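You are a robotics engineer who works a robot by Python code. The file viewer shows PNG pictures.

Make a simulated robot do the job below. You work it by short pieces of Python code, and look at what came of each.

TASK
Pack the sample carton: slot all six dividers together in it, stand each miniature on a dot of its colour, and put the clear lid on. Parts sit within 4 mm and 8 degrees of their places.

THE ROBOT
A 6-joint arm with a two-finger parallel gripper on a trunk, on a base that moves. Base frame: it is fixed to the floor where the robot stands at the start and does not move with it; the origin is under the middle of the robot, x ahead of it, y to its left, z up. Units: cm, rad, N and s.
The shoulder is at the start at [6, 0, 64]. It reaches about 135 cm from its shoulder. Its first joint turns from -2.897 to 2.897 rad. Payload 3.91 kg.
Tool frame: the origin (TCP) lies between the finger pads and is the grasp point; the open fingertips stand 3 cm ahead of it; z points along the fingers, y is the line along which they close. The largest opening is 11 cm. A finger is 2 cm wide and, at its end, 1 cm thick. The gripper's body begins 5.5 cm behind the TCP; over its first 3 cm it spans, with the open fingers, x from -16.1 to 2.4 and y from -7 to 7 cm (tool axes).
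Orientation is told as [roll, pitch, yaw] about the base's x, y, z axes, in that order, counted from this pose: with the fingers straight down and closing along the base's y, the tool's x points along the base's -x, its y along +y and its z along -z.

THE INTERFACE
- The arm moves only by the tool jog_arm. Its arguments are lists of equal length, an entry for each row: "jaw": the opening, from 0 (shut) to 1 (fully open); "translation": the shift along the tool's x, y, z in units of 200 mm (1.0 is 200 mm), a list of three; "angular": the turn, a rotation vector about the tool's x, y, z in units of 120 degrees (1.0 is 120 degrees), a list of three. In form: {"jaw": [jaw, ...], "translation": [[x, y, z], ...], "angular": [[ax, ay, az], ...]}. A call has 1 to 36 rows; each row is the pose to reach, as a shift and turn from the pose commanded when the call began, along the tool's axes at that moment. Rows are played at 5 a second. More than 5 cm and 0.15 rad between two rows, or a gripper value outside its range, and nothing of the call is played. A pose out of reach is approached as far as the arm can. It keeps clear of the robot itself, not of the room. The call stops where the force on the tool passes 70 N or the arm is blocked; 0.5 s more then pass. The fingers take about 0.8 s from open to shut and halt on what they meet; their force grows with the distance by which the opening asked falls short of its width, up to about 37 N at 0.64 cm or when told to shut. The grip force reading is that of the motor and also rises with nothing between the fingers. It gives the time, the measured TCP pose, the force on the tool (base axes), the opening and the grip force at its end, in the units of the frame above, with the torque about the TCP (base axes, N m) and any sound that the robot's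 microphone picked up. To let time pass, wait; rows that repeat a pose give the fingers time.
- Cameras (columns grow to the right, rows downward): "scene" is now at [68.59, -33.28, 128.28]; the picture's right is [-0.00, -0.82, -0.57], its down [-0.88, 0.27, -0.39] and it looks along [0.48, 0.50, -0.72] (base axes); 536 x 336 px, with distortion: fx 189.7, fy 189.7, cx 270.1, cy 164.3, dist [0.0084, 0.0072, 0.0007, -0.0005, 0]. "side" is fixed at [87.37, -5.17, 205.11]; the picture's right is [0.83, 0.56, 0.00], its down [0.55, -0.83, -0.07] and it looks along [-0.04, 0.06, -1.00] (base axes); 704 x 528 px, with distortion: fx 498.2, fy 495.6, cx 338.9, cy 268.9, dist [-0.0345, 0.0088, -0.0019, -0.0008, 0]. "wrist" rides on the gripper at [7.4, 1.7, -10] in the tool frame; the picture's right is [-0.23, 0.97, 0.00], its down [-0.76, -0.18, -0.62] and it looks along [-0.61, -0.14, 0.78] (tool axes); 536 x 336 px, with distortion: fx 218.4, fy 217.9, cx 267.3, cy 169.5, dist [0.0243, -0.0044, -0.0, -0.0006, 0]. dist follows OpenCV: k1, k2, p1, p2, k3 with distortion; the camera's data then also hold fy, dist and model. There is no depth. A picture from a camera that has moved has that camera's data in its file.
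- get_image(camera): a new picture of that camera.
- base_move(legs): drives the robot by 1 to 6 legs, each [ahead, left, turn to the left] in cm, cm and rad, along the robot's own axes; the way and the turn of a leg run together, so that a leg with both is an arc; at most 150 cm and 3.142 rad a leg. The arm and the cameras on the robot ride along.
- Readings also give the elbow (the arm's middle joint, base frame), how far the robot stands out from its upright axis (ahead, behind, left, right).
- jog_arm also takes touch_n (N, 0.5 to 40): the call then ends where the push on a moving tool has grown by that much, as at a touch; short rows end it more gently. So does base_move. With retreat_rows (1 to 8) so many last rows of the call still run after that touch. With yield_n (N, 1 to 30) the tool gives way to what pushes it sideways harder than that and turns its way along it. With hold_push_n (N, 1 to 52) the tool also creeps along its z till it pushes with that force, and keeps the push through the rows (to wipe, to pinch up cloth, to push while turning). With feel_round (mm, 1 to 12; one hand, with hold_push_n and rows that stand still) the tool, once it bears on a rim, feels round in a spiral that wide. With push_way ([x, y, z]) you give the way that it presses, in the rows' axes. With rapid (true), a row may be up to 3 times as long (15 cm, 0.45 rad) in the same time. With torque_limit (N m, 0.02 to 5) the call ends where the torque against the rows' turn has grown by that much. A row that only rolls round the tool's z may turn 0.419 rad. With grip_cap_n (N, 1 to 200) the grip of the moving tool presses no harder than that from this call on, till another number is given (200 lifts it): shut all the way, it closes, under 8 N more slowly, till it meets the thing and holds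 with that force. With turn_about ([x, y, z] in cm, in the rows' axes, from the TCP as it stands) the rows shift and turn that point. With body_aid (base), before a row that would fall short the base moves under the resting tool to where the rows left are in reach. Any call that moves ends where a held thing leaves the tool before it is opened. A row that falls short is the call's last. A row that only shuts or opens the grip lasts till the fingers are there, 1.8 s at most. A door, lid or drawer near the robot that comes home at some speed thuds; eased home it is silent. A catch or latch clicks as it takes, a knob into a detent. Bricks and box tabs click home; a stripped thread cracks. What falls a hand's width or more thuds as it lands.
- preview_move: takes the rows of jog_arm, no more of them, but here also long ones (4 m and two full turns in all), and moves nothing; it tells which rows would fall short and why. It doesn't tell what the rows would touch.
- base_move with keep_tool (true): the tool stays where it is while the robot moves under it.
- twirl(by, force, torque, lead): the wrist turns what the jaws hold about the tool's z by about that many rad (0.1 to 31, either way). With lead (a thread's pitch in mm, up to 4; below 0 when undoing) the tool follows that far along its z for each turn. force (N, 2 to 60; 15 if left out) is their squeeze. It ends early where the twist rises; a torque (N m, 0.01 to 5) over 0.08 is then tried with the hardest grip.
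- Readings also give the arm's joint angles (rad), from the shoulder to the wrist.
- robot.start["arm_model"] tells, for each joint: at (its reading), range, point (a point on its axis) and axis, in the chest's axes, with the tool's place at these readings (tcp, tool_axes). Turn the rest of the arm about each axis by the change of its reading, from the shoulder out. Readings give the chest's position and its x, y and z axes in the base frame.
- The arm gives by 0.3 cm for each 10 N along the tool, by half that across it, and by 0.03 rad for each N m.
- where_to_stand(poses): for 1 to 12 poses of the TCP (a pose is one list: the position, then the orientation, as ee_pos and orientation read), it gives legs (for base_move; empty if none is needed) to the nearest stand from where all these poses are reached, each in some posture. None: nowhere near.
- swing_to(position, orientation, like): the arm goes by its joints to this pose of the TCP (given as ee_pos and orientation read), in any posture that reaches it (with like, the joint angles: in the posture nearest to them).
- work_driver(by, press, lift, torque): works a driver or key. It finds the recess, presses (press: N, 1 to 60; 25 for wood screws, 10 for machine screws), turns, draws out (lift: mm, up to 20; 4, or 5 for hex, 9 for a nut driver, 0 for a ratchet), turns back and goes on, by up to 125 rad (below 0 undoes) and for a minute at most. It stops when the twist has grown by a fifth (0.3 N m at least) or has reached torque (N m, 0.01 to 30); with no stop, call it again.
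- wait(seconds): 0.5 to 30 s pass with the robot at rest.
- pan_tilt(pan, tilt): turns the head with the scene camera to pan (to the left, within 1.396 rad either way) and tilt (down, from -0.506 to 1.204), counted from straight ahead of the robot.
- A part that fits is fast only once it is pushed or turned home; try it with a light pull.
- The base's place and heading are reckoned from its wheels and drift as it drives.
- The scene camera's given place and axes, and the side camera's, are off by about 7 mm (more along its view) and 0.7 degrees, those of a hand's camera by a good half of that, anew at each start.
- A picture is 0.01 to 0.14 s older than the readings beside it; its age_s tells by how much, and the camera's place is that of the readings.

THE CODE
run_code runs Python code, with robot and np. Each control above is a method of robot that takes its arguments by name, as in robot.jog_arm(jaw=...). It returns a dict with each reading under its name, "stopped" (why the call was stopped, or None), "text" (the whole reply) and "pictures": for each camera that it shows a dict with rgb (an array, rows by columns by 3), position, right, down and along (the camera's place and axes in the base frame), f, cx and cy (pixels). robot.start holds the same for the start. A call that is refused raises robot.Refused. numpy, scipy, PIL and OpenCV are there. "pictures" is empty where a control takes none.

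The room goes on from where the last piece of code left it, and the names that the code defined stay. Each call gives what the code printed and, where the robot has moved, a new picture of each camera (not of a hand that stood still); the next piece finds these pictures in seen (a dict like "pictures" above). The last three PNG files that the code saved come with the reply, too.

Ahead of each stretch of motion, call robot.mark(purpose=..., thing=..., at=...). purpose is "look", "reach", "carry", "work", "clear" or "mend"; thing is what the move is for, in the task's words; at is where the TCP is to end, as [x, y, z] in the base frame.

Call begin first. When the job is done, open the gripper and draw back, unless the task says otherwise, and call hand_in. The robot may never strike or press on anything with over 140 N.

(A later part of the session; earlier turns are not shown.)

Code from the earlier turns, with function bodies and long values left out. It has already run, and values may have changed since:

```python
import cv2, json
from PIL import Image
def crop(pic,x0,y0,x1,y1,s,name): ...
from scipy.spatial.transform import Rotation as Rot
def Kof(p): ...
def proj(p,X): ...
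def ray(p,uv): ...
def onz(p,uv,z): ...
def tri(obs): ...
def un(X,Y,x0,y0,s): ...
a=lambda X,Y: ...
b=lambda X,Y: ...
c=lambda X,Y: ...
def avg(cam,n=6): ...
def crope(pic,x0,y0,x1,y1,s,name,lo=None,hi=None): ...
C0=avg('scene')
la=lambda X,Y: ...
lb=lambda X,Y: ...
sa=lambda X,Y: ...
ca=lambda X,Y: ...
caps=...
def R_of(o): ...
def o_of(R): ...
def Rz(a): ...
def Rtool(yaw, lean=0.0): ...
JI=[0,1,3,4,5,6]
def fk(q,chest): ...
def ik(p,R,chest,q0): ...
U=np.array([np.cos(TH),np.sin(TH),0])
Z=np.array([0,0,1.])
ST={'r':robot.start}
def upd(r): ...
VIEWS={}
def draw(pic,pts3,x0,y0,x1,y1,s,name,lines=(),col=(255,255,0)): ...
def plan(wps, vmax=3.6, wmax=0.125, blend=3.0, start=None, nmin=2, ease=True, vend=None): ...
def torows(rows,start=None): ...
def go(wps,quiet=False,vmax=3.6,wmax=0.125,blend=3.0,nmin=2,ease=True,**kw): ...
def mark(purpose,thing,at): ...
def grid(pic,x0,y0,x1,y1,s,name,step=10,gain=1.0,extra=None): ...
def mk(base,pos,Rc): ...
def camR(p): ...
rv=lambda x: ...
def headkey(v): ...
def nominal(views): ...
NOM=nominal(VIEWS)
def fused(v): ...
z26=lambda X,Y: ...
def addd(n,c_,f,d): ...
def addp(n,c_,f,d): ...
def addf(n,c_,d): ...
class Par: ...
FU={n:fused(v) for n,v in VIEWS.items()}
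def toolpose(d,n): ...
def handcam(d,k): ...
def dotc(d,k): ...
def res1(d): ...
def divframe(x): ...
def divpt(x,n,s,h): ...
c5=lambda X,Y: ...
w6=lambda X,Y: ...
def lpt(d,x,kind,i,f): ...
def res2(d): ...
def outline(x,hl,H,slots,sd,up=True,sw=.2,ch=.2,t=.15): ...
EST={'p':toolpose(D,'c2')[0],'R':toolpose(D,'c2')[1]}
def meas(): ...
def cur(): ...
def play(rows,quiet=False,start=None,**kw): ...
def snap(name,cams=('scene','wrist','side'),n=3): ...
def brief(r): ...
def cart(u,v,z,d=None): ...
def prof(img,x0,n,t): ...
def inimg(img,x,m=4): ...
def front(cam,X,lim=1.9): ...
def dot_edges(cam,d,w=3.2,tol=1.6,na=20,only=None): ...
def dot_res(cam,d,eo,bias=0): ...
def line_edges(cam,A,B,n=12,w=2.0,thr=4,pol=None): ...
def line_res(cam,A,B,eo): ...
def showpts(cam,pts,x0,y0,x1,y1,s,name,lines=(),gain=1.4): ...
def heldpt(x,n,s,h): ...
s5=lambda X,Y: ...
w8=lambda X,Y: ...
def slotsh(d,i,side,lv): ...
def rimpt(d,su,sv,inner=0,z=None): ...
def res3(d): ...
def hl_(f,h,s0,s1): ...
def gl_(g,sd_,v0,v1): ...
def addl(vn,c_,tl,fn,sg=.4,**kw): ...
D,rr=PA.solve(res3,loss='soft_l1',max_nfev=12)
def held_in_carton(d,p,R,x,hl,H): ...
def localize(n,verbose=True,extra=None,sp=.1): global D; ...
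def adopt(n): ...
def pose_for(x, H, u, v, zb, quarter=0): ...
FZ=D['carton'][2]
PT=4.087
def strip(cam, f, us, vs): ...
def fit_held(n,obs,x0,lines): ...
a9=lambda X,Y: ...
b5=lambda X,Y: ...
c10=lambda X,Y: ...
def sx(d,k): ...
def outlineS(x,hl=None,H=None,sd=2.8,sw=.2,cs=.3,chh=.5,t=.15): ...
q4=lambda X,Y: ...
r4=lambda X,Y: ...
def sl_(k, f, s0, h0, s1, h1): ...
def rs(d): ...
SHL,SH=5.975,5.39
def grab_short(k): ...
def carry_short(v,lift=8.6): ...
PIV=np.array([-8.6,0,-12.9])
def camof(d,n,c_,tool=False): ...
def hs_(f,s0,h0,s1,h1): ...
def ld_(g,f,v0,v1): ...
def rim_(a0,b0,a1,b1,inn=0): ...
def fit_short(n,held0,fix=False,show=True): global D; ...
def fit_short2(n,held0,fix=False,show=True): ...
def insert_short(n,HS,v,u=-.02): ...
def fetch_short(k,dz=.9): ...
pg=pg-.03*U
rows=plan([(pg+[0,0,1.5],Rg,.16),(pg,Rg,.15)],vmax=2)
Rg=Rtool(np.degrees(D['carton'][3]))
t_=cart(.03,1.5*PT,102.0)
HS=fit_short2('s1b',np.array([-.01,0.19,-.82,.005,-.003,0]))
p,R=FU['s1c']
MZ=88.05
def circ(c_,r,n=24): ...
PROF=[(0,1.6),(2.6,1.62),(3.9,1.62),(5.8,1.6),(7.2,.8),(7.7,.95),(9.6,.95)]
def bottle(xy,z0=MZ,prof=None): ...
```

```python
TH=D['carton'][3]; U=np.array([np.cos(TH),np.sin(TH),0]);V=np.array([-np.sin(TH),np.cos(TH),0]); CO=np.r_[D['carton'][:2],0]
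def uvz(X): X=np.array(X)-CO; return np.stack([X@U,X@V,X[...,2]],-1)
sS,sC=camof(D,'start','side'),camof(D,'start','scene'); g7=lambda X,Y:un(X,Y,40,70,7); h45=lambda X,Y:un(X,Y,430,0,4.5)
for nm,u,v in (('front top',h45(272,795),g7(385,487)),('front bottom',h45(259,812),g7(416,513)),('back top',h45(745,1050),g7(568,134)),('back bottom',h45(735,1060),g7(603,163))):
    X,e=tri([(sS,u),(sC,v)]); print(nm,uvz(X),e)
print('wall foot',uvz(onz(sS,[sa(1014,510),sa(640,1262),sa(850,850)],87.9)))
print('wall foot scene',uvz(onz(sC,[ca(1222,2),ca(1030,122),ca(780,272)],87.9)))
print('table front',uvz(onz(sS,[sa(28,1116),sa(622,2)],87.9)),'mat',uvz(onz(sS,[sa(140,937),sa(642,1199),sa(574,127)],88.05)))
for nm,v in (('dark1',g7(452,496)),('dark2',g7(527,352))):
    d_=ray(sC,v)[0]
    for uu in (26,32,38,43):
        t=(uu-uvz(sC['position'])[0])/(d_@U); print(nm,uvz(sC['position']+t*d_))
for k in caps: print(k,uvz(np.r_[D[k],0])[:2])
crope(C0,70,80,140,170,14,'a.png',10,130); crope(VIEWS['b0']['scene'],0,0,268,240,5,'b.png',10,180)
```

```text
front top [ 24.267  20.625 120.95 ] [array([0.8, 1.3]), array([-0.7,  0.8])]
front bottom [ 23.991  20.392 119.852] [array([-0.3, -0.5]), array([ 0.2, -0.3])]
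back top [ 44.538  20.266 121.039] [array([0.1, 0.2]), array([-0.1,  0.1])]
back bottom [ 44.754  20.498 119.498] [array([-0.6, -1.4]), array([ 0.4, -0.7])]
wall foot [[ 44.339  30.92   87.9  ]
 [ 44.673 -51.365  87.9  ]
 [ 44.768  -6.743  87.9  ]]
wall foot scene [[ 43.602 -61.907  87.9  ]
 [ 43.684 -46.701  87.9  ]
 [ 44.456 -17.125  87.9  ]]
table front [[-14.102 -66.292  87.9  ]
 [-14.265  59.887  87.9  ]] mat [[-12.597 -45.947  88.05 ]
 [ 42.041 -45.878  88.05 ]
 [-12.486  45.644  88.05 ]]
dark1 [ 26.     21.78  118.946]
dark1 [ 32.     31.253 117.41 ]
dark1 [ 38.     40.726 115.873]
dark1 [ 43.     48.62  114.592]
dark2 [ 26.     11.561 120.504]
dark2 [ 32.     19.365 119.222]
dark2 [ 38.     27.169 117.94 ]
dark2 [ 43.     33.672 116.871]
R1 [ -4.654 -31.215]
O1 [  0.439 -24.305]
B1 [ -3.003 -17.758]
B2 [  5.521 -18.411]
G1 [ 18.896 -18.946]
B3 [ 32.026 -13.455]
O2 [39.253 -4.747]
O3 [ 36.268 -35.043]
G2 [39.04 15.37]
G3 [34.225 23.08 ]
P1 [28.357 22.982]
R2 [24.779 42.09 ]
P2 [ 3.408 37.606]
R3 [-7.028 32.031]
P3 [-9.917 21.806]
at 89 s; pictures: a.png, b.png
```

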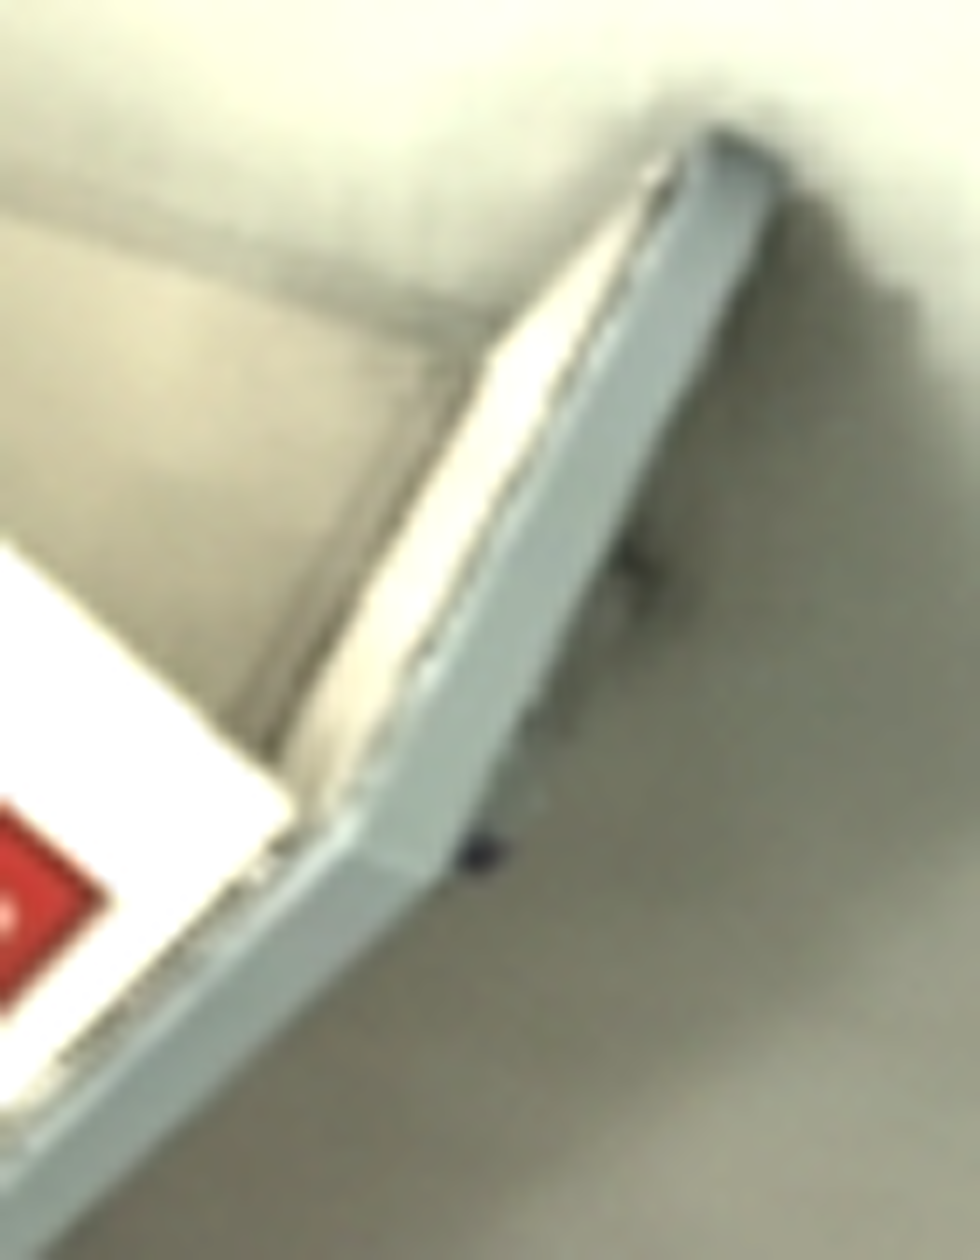

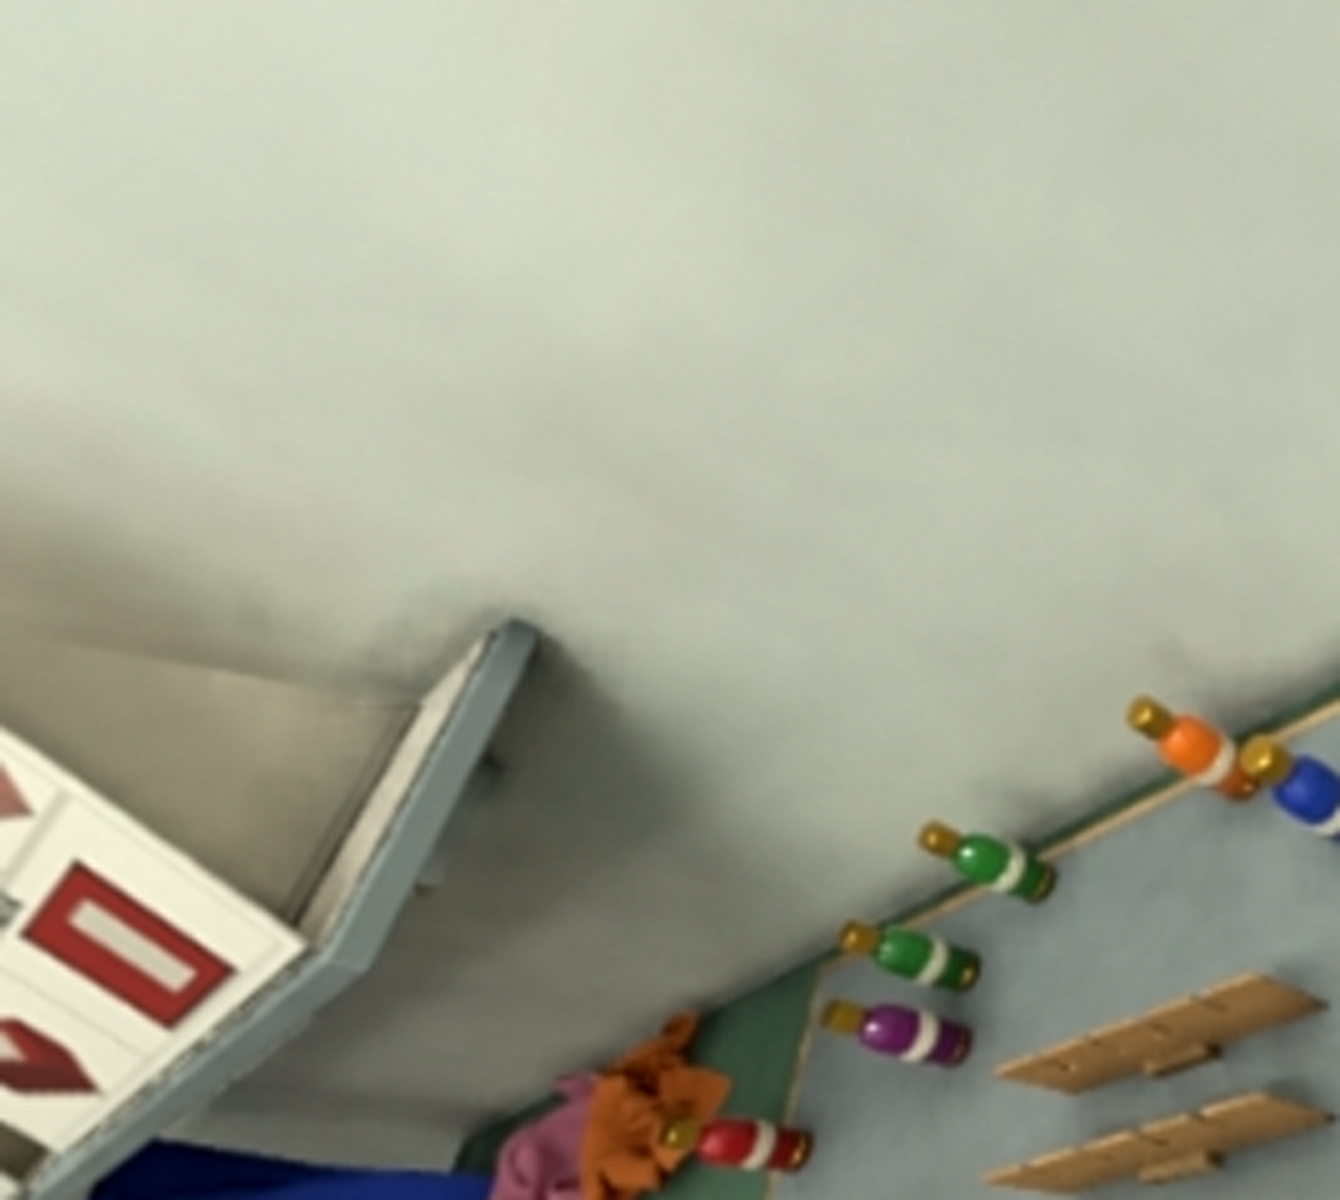

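```python
D['vb0']=np.zeros(6); sB=camof(D,'b0','scene')
for nm,u,v in (('dark1',g7(452,496),un(425,887,0,0,5)),('dark2',g7(527,352),un(490,765,0,0,5))):
    X,e=tri([(sC,u),(sB,v)]); print(nm,uvz(X),e)
def boxpts(lo,hi,st=1.0):
    ax=[np.linspace(a_,b_,max(2,int(np.ceil((b_-a_)/st))+1)) for a_,b_ in zip(lo,hi)]
    G=np.stack(np.meshgrid(*ax,indexing='ij'),-1).reshape(-1,3)
    return G[(np.isclose(G,lo)|np.isclose(G,hi)).any(1)]
def headpts(pan,tilt):
    G=boxpts([-5.3,-3.8,3.8],[.5,3.8,9.7]); return PIV+G@(rv([-pan,0,0])@rv([0,tilt,0])).T
def handparts(w,head=None):
    pan,tilt=head or ST['r']['head pan, tilt']
    f=np.vstack([boxpts([-1,w/2,.7],[1,w/2+1.05,3],.5),boxpts([-1.1,w/2,-5.5],[1.1,w/2+1.7,.7],.7)])
    Rc=NOM['wrist'][1]
    return {'fingers':(np.vstack([f,f*[1,-1,1]]),0),'body':(boxpts([-2.7,-7.1,-12],[2.7,7.1,-5.5]),0),'head':(headpts(pan,tilt),0),
      'bracket':(np.linspace([-3,0,-15],[-8.6,0,-12.9],8),2.0),'cam':(np.array([7.4,1.7,-10])+boxpts([-2,-1.5,-3],[2,1.5,0])@Rc,0),'flange':(np.linspace([0,0,-14],[0,0,-16],3),4.2),'wrist':(np.array([[0,0,-20.5]]),6.6)}
BOT={k:np.r_[D[k],MZ] for k in caps}
OBST={'shelf':([23.9,20.2,119.3],[45,100,160]),'sbracket':([29,29,115.5],[45,38,120]),'wall':([44.3,-200,0],[90,200,250]),'table':([-14.3,-66.3,0],[45,150,88.05]),'carton':([-6.4,-10.45,88],[6.4,10.45,95.05]),'lid':([4,-42,88],[29,-24,94.3])}
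def dbox(Q,lo,hi):
    q=np.maximum(np.array(lo)-Q,Q-np.array(hi)); return np.linalg.norm(np.maximum(q,0),axis=1)+np.minimum(q.max(1),0)
def dcyl(X,c_,r,h0,h1):
    q=np.c_[np.linalg.norm(X[:,:2]-c_[:2],axis=1)-r,np.maximum(c_[2]+h0-X[:,2],X[:,2]-c_[2]-h1)]; return np.linalg.norm(np.maximum(q,0),axis=1)+np.minimum(q.max(1),0)
def check(rows,skip=(),held=None,lim=2.5,head=None,start=None,extra=None,ignore=()):
    q=np.array(ST['r']['joint angles'])[JI];ch=np.array(ST['r']['chest position']);best={};qs=[]
    pr=start or cur(); full=[]
    for p,R,j in rows:
        full+=[((p+pr[0])/2,Rot.from_matrix([R,pr[1]]).mean().as_matrix(),j),(p,R,j)];pr=(p,R)
    for i,(p,R,j) in enumerate(full):
        parts={k:(p+G@R.T,r) for k,(G,r) in handparts(max(j*11,2 if held is not None else 0),head).items()}
        if i%2:
            q,e=ik(p,R,ch,q);qs.append(q);J=fk(q,ch)[2]
            if e>.05: print('  IK short at row',i//2,round(e,2),q)
            parts['forearm']=(np.linspace(J[2],J[4],20),5.8);parts['upper']=(np.linspace(J[1],J[2],20),7.)
        if held is not None: parts['bottle']=(p+(R@held)+np.linspace(0,6,7)[:,None]*Z+np.array([[1.65*np.cos(a_),1.65*np.sin(a_),0] for a_ in np.arange(12)*np.pi/6])[:,None,:],0); parts['bottle']=(parts['bottle'][0].reshape(-1,3),0)
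        if extra: parts.update({k:(p+G@R.T,0) for k,G in extra.items()})
        for k,(X,r) in parts.items():
            Q=uvz(X)
            ds={o:dbox(Q,*b_).min()-r for o,b_ in OBST.items() if o not in skip}
            ds.update({o:min(dcyl(X,c_,1.65,0,7).min(),dcyl(X,c_,1.02,0,9.65).min())-r for o,c_ in BOT.items() if o not in skip})
            for o,d_ in ds.items():
                if (k,o) not in ignore and d_<best.get((k,o),(lim,))[0]: best[k,o]=(round(float(d_),1),i//2)
    qs=np.array(qs); print('  near:',{f'{k}/{o}':v for k,(v) in [(kk,vv) for kk,vv in best.items()] for k,o in [k]},'| q5 min',qs[:,4].min().round(2),'max joint step',np.abs(np.diff(qs,axis=0)).max().round(2) if len(qs)>1 else 0)
    return min([v[0] for v in best.values()]+[lim])
GH=8.9; GZ=2.0; YC=np.degrees(TH)
def gpose(base,yaw=None,lean=40):
    R=Rtool(YC if yaw is None else yaw,-lean); return np.array(base)+GH*Z-GZ*R[:,2],R
YAW={'R2':20,'P1':20,'G3':20,'G2':7,'O2':7,'B3':0,'O3':-3,'G1':0,'B2':0,'O1':0,'B1':0,'R1':-5,'P2':15,'R3':15,'P3':15}
for k in YAW:
    p,R=gpose(BOT[k],YAW[k]); print(k); check([(p-3.6*R[:,2],R,.38),(p,R,.38),(p+1.5*Z,R,.2)],skip=[k],start=(p,R),lim=3.5)
```

```text
dark1 [ 36.195  37.874 116.319] [array([0.1, 0. ]), array([-0.1, -0. ])]
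dark2 [ 44.055  35.04  116.617] [array([0.1, 0. ]), array([-0.1, -0. ])]
R2
  near: {'bracket/shelf': (2.4, 2), 'head/sbracket': (3.4, 2)} | q5 min 0.72 max joint step 0.04
P1
  near: {'bracket/shelf': (0.7, 0), 'head/sbracket': (2.8, 0), 'fingers/G3': (3.3, 1)} | q5 min 0.67 max joint step 0.04
G3
  near: {'fingers/P1': (2.1, 0), 'head/sbracket': (2.5, 0), 'bracket/shelf': (0.7, 0), 'flange/shelf': (2.4, 0), 'wrist/shelf': (-1.4, 2), 'forearm/shelf': (-0.6, 2), 'body/P1': (3.3, 1)} | q5 min 0.7 max joint step 0.04
G2
  near: {'fingers/G3': (3.5, 1), 'head/wall': (1.4, 1), 'wrist/shelf': (-1.0, 0), 'flange/shelf': (3.3, 0), 'forearm/shelf': (-0.2, 0), 'body/G3': (3.5, 1)} | q5 min 0.74 max joint step 0.04
O2
  near: {'head/wall': (1.2, 1), 'body/B3': (3.3, 1)} | q5 min 0.73 max joint step 0.04
B3
  near: {} | q5 min 0.69 max joint step 0.04
O3
  near: {} | q5 min 0.8 max joint step 0.04
G1
  near: {'fingers/lid': (2.3, 1), 'cam/B2': (2.0, 1)} | q5 min 0.65 max joint step 0.05
B2
  near: {'fingers/O1': (2.2, 0), 'fingers/lid': (2.8, 1), 'body/B1': (3.3, 1)} | q5 min 0.66 max joint step 0.06
O1
  near: {'fingers/R1': (3.1, 1), 'fingers/B1': (1.9, 1), 'fingers/lid': (3.5, 1), 'fingers/B2': (3.3, 1)} | q5 min 0.72 max joint step 0.06
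B1
  near: {'fingers/O1': (3.0, 1)} | q5 min 0.7 max joint step 0.06
R1
  near: {} | q5 min 0.75 max joint step 0.06
P2
  near: {} | q5 min 0.74 max joint step 0.05
R3
  near: {} | q5 min 0.77 max joint step 0.07
P3
  near: {} | q5 min 0.74 max joint step 0.07
at 89 s; pictures: none, as the robot has not moved
```

```python
import io,contextlib
def quiet_check(*a,**k):
    s=io.StringIO()
    with contextlib.redirect_stdout(s): v=check(*a,**k)
    return v,s.getvalue().strip()
for k,sk in (('P1',[]),('G2',['P1']),('G3',['P1','G2']),('G3',['P1']),('O2',['P1','G2','G3']),('R2',[])):
    out=[]
    for lean in (40,45,50,55):
        for yaw in (7,20,35,50):
            p,R=gpose(BOT[k],yaw,lean); b_=-R[:,2]*[1,1,0];b_/=np.linalg.norm(b_)
            v,s=quiet_check([(p+3.2*b_+1.2*Z,R,.38),(p,R,.38),(p+1.2*Z,R,.2)],skip=[k]+sk,start=(p,R),lim=4); out.append((v,lean,yaw,s))
    out.sort(key=lambda o:(-o[0],o[1])); print(k,sk)
    for o in out[:5]: print('  ',o)
```

```text
P1 []
   (3.6, 55, 7, "near: {'fingers/G3': (3.6, 2), 'head/sbracket': (4.0, 2)} | q5 min 0.41 max joint step 0.05")
   (3.3, 55, 20, "near: {'fingers/G3': (3.3, 2)} | q5 min 0.31 max joint step 0.06")
   (3.2, 50, 7, "near: {'fingers/G3': (3.5, 2), 'bracket/shelf': (3.2, 2), 'head/sbracket': (3.6, 2)} | q5 min 0.5 max joint step 0.05")
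   (3.1, 50, 20, "near: {'fingers/G3': (3.3, 2), 'bracket/shelf': (3.1, 2), 'head/sbracket': (3.8, 2)} | q5 min 0.43 max joint step 0.06")
   (2.8, 50, 35, "near: {'fingers/G3': (2.8, 1), 'bracket/shelf': (3.0, 2)} | q5 min 0.51 max joint step 0.05")
G2 ['P1']
   (2.9, 55, 20, "near: {'fingers/G3': (3.7, 1), 'fingers/wall': (3.2, 1), 'head/wall': (2.9, 1)} | q5 min 0.38 max joint step 0.06")
   (2.3, 55, 7, "near: {'fingers/G3': (2.9, 0), 'body/G3': (2.3, 1), 'fingers/wall': (3.9, 2), 'head/wall': (3.6, 1), 'wrist/shelf': (3.5, 2)} | q5 min 0.39 max joint step 0.06")
   (2.2, 50, 20, "near: {'fingers/G3': (3.8, 1), 'head/wall': (2.2, 2), 'fingers/wall': (3.2, 1)} | q5 min 0.5 max joint step 0.06")
   (2.2, 55, 35, "near: {'fingers/wall': (2.6, 1), 'head/wall': (2.2, 1)} | q5 min 0.54 max joint step 0.05")
   (1.9, 50, 7, "near: {'fingers/G3': (2.9, 0), 'wrist/shelf': (1.9, 2), 'forearm/shelf': (2.7, 2), 'fingers/wall': (3.8, 1), 'body/G3': (2.6, 1), 'head/wall': (2.9, 2)} | q5 min 0.5 max joint step 0.06")
G3 ['P1', 'G2']
   (3.9, 55, 50, "near: {'bracket/shelf': (3.9, 2)} | q5 min 0.69 max joint step 0.05")
   (3.6, 55, 7, "near: {'head/sbracket': (3.6, 2), 'bracket/shelf': (3.6, 2)} | q5 min 0.42 max joint step 0.06")
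   (3.6, 55, 20, "near: {'bracket/shelf': (3.6, 2), 'head/sbracket': (3.7, 2)} | q5 min 0.34 max joint step 0.06")
   (3.6, 55, 35, "near: {'bracket/shelf': (3.6, 2)} | q5 min 0.46 max joint step 0.05")
   (3.1, 50, 50, "near: {'bracket/shelf': (3.1, 2)} | q5 min 0.74 max joint step 0.05")
G3 ['P1']
   (3.9, 55, 50, "near: {'fingers/G2': (3.9, 1), 'bracket/shelf': (3.9, 2)} | q5 min 0.69 max joint step 0.05")
   (3.6, 55, 7, "near: {'head/sbracket': (3.6, 2), 'bracket/shelf': (3.6, 2)} | q5 min 0.42 max joint step 0.06")
   (3.6, 55, 20, "near: {'bracket/shelf': (3.6, 2), 'head/sbracket': (3.7, 2)} | q5 min 0.34 max joint step 0.06")
   (3.6, 55, 35, "near: {'bracket/shelf': (3.6, 2)} | q5 min 0.46 max joint step 0.05")
   (3.1, 50, 50, "near: {'bracket/shelf': (3.1, 2), 'fingers/G2': (4.0, 1)} | q5 min 0.74 max joint step 0.05")
O2 ['P1', 'G2', 'G3']
   (2.1, 50, 7, "near: {'body/B3': (2.1, 1), 'fingers/wall': (3.6, 1), 'head/wall': (2.7, 2)} | q5 min 0.49 max joint step 0.06")
   (2.0, 50, 20, "near: {'fingers/B3': (3.4, 0), 'body/B3': (2.1, 1), 'head/wall': (2.0, 2), 'fingers/wall': (3.0, 1)} | q5 min 0.59 max joint step 0.05")
   (1.9, 45, 7, "near: {'body/B3': (2.7, 1), 'head/wall': (1.9, 1), 'fingers/wall': (3.6, 1)} | q5 min 0.61 max joint step 0.06")
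   (1.9, 55, 35, "near: {'fingers/wall': (2.3, 1), 'fingers/B3': (2.9, 0), 'body/B3': (1.9, 0), 'head/wall': (2.0, 1)} | q5 min 0.74 max joint step 0.05")
   (1.5, 55, 7, "near: {'body/B3': (1.5, 1), 'fingers/wall': (3.7, 2), 'head/wall': (3.4, 1)} | q5 min 0.37 max joint step 0.06")
R2 []
   (4, 50, 7, 'near: {} | q5 min 0.67 max joint step 0.05')
   (4, 55, 50, 'near: {} | q5 min 0.47 max joint step 0.05')
   (3.9, 50, 50, "near: {'head/sbracket': (3.9, 2)} | q5 min 0.55 max joint step 0.05")
   (3.8, 45, 7, "near: {'bracket/shelf': (3.8, 2)} | q5 min 0.74 max joint step 0.05")
   (3.8, 55, 7, "near: {'cam/P2': (3.8, 0)} | q5 min 0.6 max joint step 0.05")
at 89 s; pictures: none, as the robot has not moved
```

```python
OPEN=.38
def hover_of(k,yaw,lean):
    p,R=gpose(BOT[k],yaw,lean); b_=-R[:,2]*[1,1,0];b_/=np.linalg.norm(b_); return p+2*b_+2.6*Z,R,p,b_
p,R=cur(); ph,Rh,pg,b_=hover_of('R2',12,48)
mark('clear','short divider',p+[0,0,5]); play([(p,R,.15)],quiet=True)
rows=plan([(p+[0,0,7],R,.18),(ph+5*b_+2*Z,Rh,OPEN),(ph,Rh,OPEN)],blend=[2.2,4])
v=check(rows[2:],start=rows[1][:2])
if v>.8:
    mark('reach','red miniature',pg); play(rows); snap('R2a')
    D['vR2a']=np.zeros(6);D['hbR2a']=D['hb_last']
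    showpts(camof(D,'R2a','scene'),[],120,60,420,336,4,'a.png',bottle(BOT['R2'])); showpts(camof(D,'R2a','wrist'),[],120,0,420,230,4,'b.png',bottle(BOT['R2']))
```

```text
near: {'fingers/R2': (1.8, 14)} | q5 min 0.67 max joint step 0.09
t 94.1 pos [91.07, 47.85, 100.8] ori [0.011, -0.835, 0.206] F [0.3, -0.2, -0.7] T [-0.01, -0.01, 0.02] w 4.18 gf 0.0 stopped None
   rows 17 read-aim [-0.065  0.037 -0.088] [0.007 0.004 0.005]
at 94 s; pictures: scene, wrist, side, a.png, b.png
```

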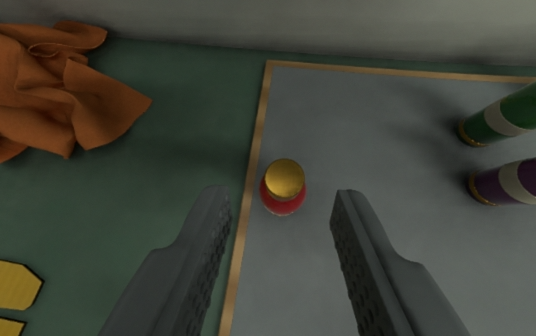

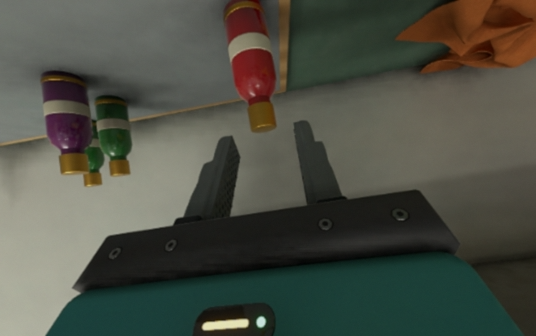

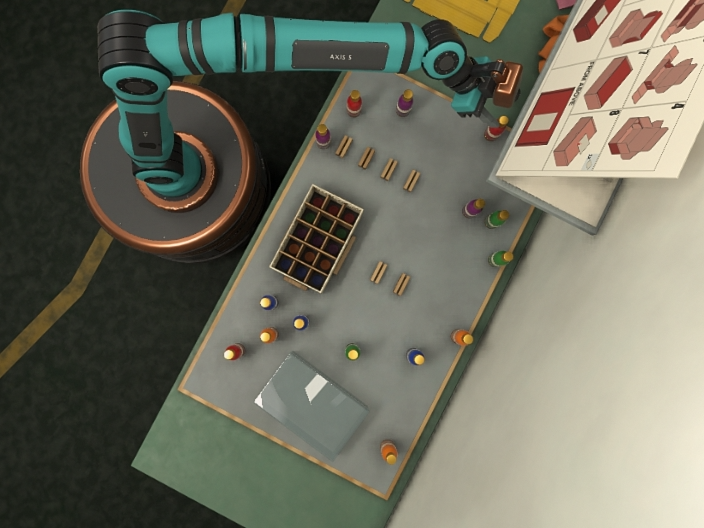

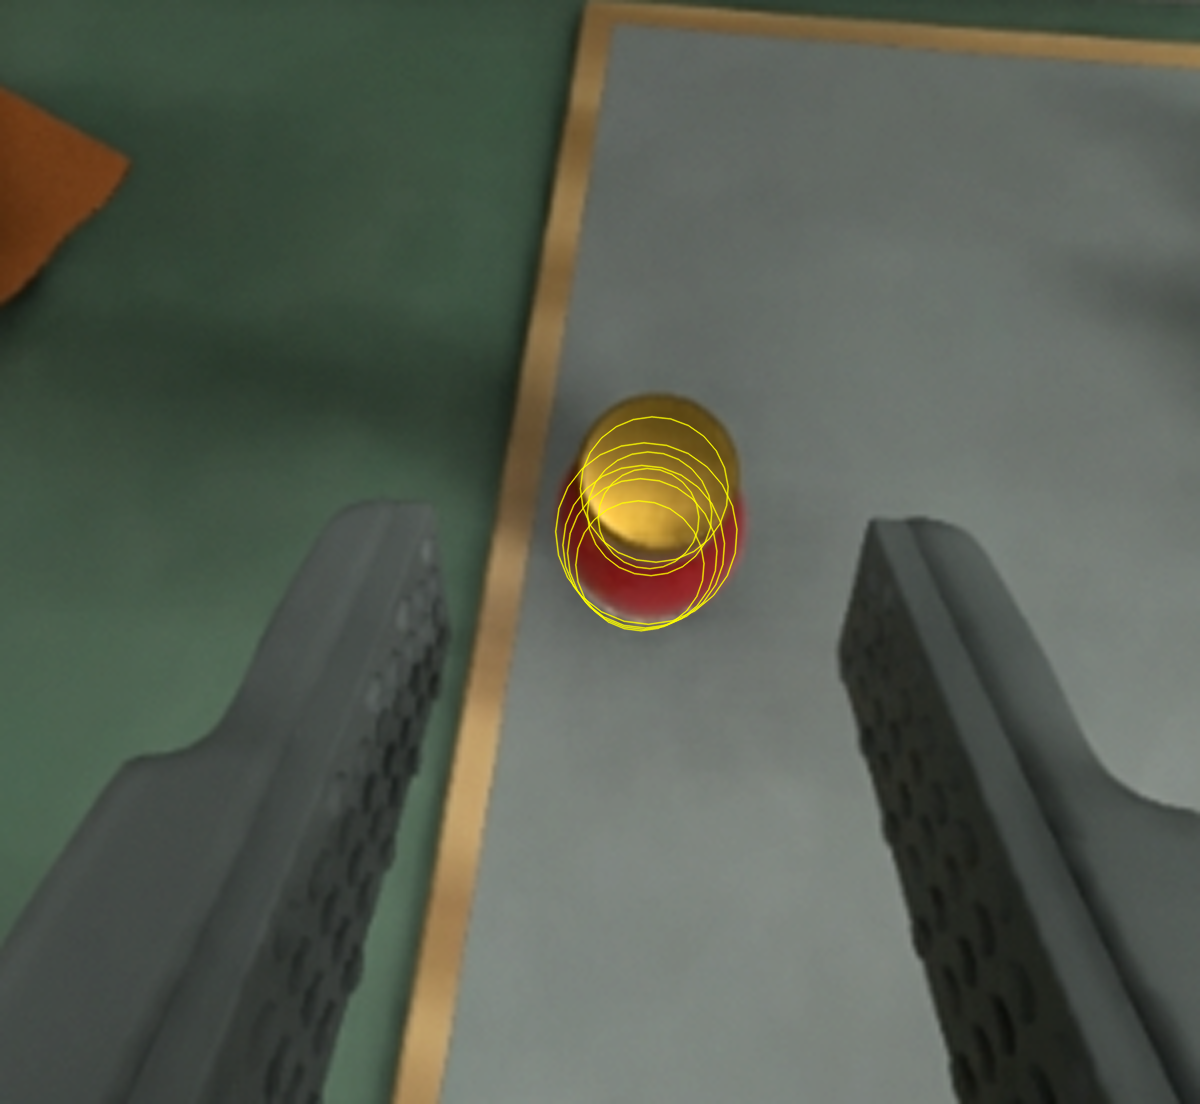

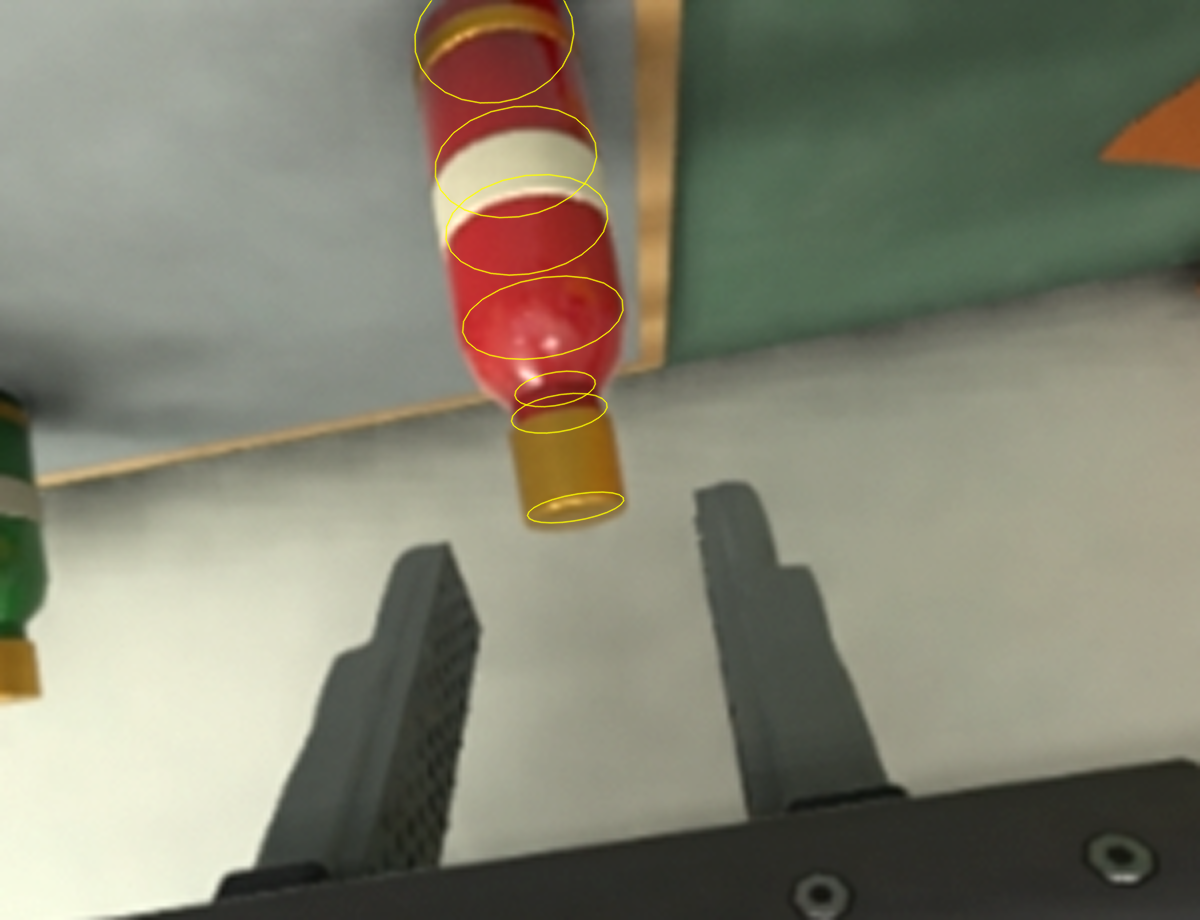

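```python
from scipy.ndimage import gaussian_filter
SHP=np.array([1.63,2.7,4.0,1.02,7.85,9.62])  # body r, label lo, hi, cap r, cap lo, hi
def hullmask(m,cam,X,dil=2):
    X=np.asarray(X);ok=front(cam,X,2.6)
    if ok.sum()<3: return
    h=cv2.convexHull(np.clip(proj(cam,X[ok]),-3000,3000).round().astype(np.int32)); cv2.fillConvexPoly(m,h,1); cv2.polylines(m,[h],True,1,2*dil+1)
def handmask(d,n,c_):
    cam=camof(d,n,c_,True);m=np.zeros(cam['rgb'].shape[:2],np.uint8);w=VIEWS[n]['w']+.08
    for s in(1,-1):
        hullmask(m,cam,boxpts([-1,w/2,.5],[1,w/2+1.05,2.9],.5)*[1,s,1],1);hullmask(m,cam,boxpts([-1.05,w/2,-5.5],[1.05,w/2+1.7,.75],.5)*[1,s,1],2)
    if c_=='wrist': cv2.fillPoly(m,[np.array([(40,336),(72,286),(104,231),(421,185),(464,240),(536,330),(536,336)])],1)
    return m
def botfeat(cam,base,ax,shp,side):
    rb,l0,l1,rc,c0,c1=shp; v=cam['position']-base; e1=v-(v@ax)*ax; dist=np.linalg.norm(e1); e1=e1/dist; e2=np.cross(ax,e1);X=[];T=[]
    def ring(h,r,A):
        X.append(base+h*ax+r*(np.cos(A)[:,None]*e1+np.sin(A)[:,None]*e2));T.append(-np.sin(A)[:,None]*e1+np.cos(A)[:,None]*e2)
    def sides(hs,r):
        a0=np.arccos(min(r/dist,1))
        for s in(1,-1): X.append(base+hs[:,None]*ax+r*(np.cos(a0)*e1+s*np.sin(a0)*e2));T.append(np.tile(ax,(len(hs),1)))
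    if side:
        A=np.linspace(-1.05,1.05,11);ring(l0,rb,A);ring(l1,rb,A);ring(c0,rc,A[1:-1:2]);sides(np.r_[np.linspace(1.2,2.3,4),np.linspace(4.4,5.4,4)],rb);sides(np.linspace(8.15,9.3,5),rc)
        ring(c1,rc*.96,np.pi+A[1:-1:2])
    else: ring(c1-.03,rc,np.pi+np.linspace(-2.,2.,25))
    return np.vstack(X),np.vstack(T)
def normals(cam,X,T):
    x0=proj(cam,X);tg=proj(cam,X+.01*T)-x0;tg/=np.linalg.norm(tg,axis=1,keepdims=True)+1e-12; return x0,np.c_[tg[:,1],-tg[:,0]]
def free(m,x0):
    ok=inimg(m,x0,3);i=np.clip(x0.round().astype(int),0,[m.shape[1]-1,m.shape[0]-1]); return ok&(m[i[:,1],i[:,0]]==0)
def find(cam,x0,nn,w,thr=2.5,pol=None):
    img=cam['rgb'].astype(float);t=np.arange(-w-.6,w+.61,.2);tg=np.c_[-nn[:,1],nn[:,0]]
    pr=sum(prof(img,x0+k*.7*tg,nn,t) for k in(-1,0,1))/3;g=(pr[:,4:]-pr[:,:-4])/.8;tt=t[2:-2]
    g=np.linalg.norm(g,axis=2) if pol is None else g.mean(2)*pol[:,None]*1.7
    k=g.argmax(1);ok=(k>0)&(k<len(tt)-1);k=np.clip(k,1,len(tt)-2);i=np.arange(len(k));y0,y1,y2=g[i,k-1],g[i,k],g[i,k+1]
    return x0+nn*(tt[k]+.1*(y0-y2)/np.minimum(y0-2*y1+y2,-1e-6))[:,None],ok&(y1>thr)
def grads(cam):
    im=gaussian_filter(cam['rgb'].astype(float),(.9,.9,0)); return np.gradient(im,axis=1),np.gradient(im,axis=0)
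def score(G,cam,m,X,nn,shifts,cap=8):
    x=proj(cam,(X[None]+shifts[:,None]).reshape(-1,3));ok=free(m,x);i=np.clip(x.round().astype(int),0,[m.shape[1]-1,m.shape[0]-1]);N=np.tile(nn,(len(shifts),1))
    g=np.linalg.norm(G[0][i[:,1],i[:,0]]*N[:,:1]+G[1][i[:,1],i[:,0]]*N[:,1:],axis=1); return (np.minimum(g,cap)*ok).reshape(len(shifts),-1).sum(1)
def fit_stand(n,k,rng=1.0,shape=False,show=True):
    global D,SHP
    D=dict(D);D['v'+n]=np.zeros(6);D['hb'+n]=D['hb_last'].copy()
    M={c_:handmask(D,n,c_) for c_ in('scene','wrist')};b0=BOT[k].copy()
    g_=np.arange(-rng,rng+.01,.08);sh=np.array([[a_,b_,0] for a_ in g_ for b_ in g_]);sc_=0
    for c_ in M:
        cam=camof(D,n,c_);X,T=botfeat(cam,b0,Z,SHP,c_=='wrist');sc_=sc_+score(grads(cam),cam,M[c_],X,normals(cam,X,T)[1],sh)*(2 if c_=='scene' else 1)
    Q=Par();Q.add('b',b0+sh[sc_.argmax()],[1,1,.12]);Q.add('hb'+n,D['hb_last'],.004);Q.add('shp',SHP,.15 if shape else 1e-3);x=Q.d()
    for w in(3.5,2,1.3):
        E={}
        for c_ in M:
            cam=camof(dict(D,**x),n,c_);x0,nn=normals(cam,*botfeat(cam,x['b'],Z,x['shp'],c_=='wrist'));e,ok=find(cam,x0,nn,w);E[c_]=(e,nn,ok&free(M[c_],x0))
        def f(x):
            o=[]
            for c_,(e,nn,ok) in E.items():
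                cam=camof(dict(D,**x),n,c_);o.append(((proj(cam,botfeat(cam,x['b'],Z,x['shp'],c_=='wrist')[0])-e)*nn).sum(1)[ok]/.5)
            return np.concatenate(o)
        x,r_=Q.solve(f,loss='soft_l1',max_nfev=12)
    D['hb'+n]=x['hb'+n]; res=f(x)*.5; good=(np.abs(res)<.7).sum()
    if shape: SHP=x['shp'].copy(); print('shape',SHP)
    print(k,'at',x['b'],'moved',x['b']-b0,'edges',[int(E[c_][2].sum()) for c_ in E],'good',good,'head',x['hb'+n])
    if show:
        ims=[]
        for c_,(y0,y1) in(('scene',(110,290)),('wrist',(0,180))):
            cam=camof(D,n,c_);showpts(cam,proj(cam,botfeat(cam,x['b'],Z,SHP,c_=='wrist')[0]),200,y0,350,y1,3,'t.png');ims.append(np.array(Image.open('t.png')))
        Image.fromarray(np.hstack(ims)).save('t.png')
    return x['b'],good
b,good=fit_stand('R2a','R2',shape=True)
```

```text
shape [1.641 2.79  4.03  1.018 7.827 9.632]
R2 at [94.811 48.533 88.121] moved [ 0.266 -0.005  0.071] edges [25, 55] good 75 head [ 0.006 -0.004]
at 94 s; pictures: t.png
```

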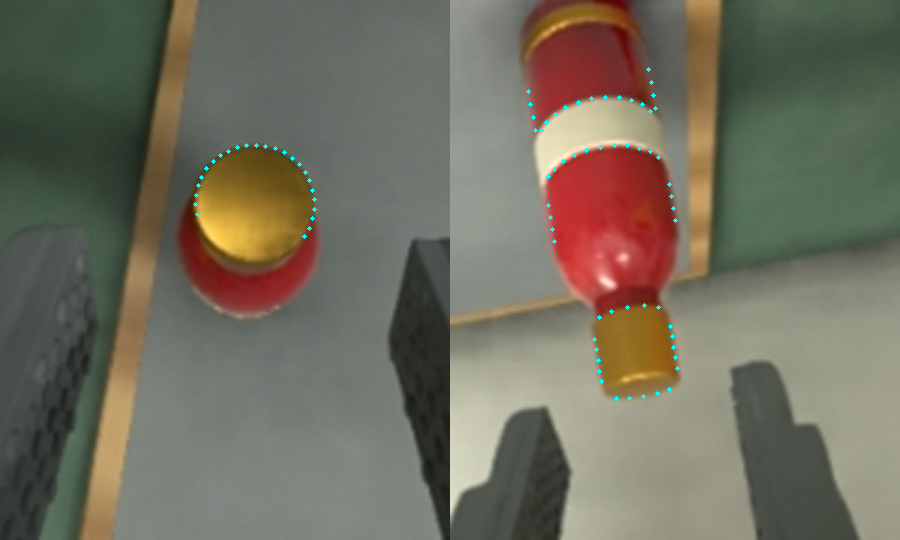

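```python
GRIP=.135; HZ=95.9; HB={}
def cell(i,j,z=None): return cart(i*PT,j*PT,FZ if z is None else z)
def grasp(k,n,b,yaw,lean):
    adopt(n);p,R=cur();pg,Rg=gpose(b,yaw,lean)
    rows=plan([(np.r_[pg[:2]*.8+p[:2]*.2,pg[2]+1.3],Rg,OPEN),(pg,Rg,.32)],vmax=1.8,blend=1)+[(pg,Rg,GRIP)]
    r=play(rows,quiet=True); print('grip w',r['gripper_width'],'force',r['grasp_force'],'F',r['force'],r['stopped'])
    HB['b']=Rg.T@(b-pg);HB['ax']=Rg.T@Z;BOT.pop(k);return r
def place_pose(base,yaw,lean):
    R=Rtool(yaw,-lean); ax=R@HB['ax']; w_=np.cross(ax,Z); R=rv(w_)@R
    return np.array(base)-R@HB['b'],R
def carry_rows(ij,lean,out=0,hz=HZ):
    p,R=cur();b_=-R[:,2]*[1,1,0];b_/=np.linalg.norm(b_);ph,Rh=place_pose(cell(*ij,hz),YC,lean);best=None
    for top in(hz+1.3,100.6,101.4):
        zt=ph[2]+top-hz
        if out: W=[(p+1.5*Z,R),(p+out*b_+2.2*Z,R),(np.r_[(p+(out+4)*b_)[:2],zt],R)];bl=[1,2.5,3.5,2]
        else: W=[(np.r_[p[:2],zt],R)];bl=[3.2,2]
        rows=plan(W+[(np.r_[ph[:2],zt],Rh),(ph,Rh)],blend=bl[:-1]+[min(2,top-hz-(0 if top<99 else 3.2)+.3)])
        v,s=quiet_check(rows,held=HB['b'],ignore=[('bottle','table'),('bottle','carton')],lim=2.2)
        vc=min(dbox(uvz(p_+R_@HB['b'])[None],[-8,-12,0],[8,12,95.05])[0] for p_,R_,j in rows)
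        if best is None or min(v,vc+.6)>best[0]+.15: best=(min(v,vc+.6),rows,s,top)
        if best[0]>1.15: break
    print('carry top',best[3],best[2]); return best[0],best[1]
r=grasp('R2','R2a',b,12,48)
v,rows=carry_rows((1,2),48,out=3)
if v>.9 and 1.7<r['gripper_width']<2.15:
    mark('carry','red miniature',place_pose(cell(1,2),YC,48)[0]); play(rows); snap('R2b')
    for i,c_ in enumerate(['scene','wrist']): crope(VIEWS['R2b'][c_],100,0,500,336 if i==0 else 230,3,'abc'[i]+'.png',0,190)
```

```text
grip w 2.0 force 28.9 F [0.2, -0.6, 0.5] None
carry top 97.2 near: {} | q5 min 0.61 max joint step 0.08
t 100.5 pos [76.55, 12.12, 106.35] ori [-0.004, -0.84, 0.126] F [0.5, -0.5, -1.5] T [0.04, 0.01, -0.02] w 1.99 gf 29.0 stopped None
   rows 16 read-aim [-0.146 -0.037  0.212] [-0.002 -0.003 -0.   ]
at 100 s; pictures: scene, wrist, side, a.png, b.png
```

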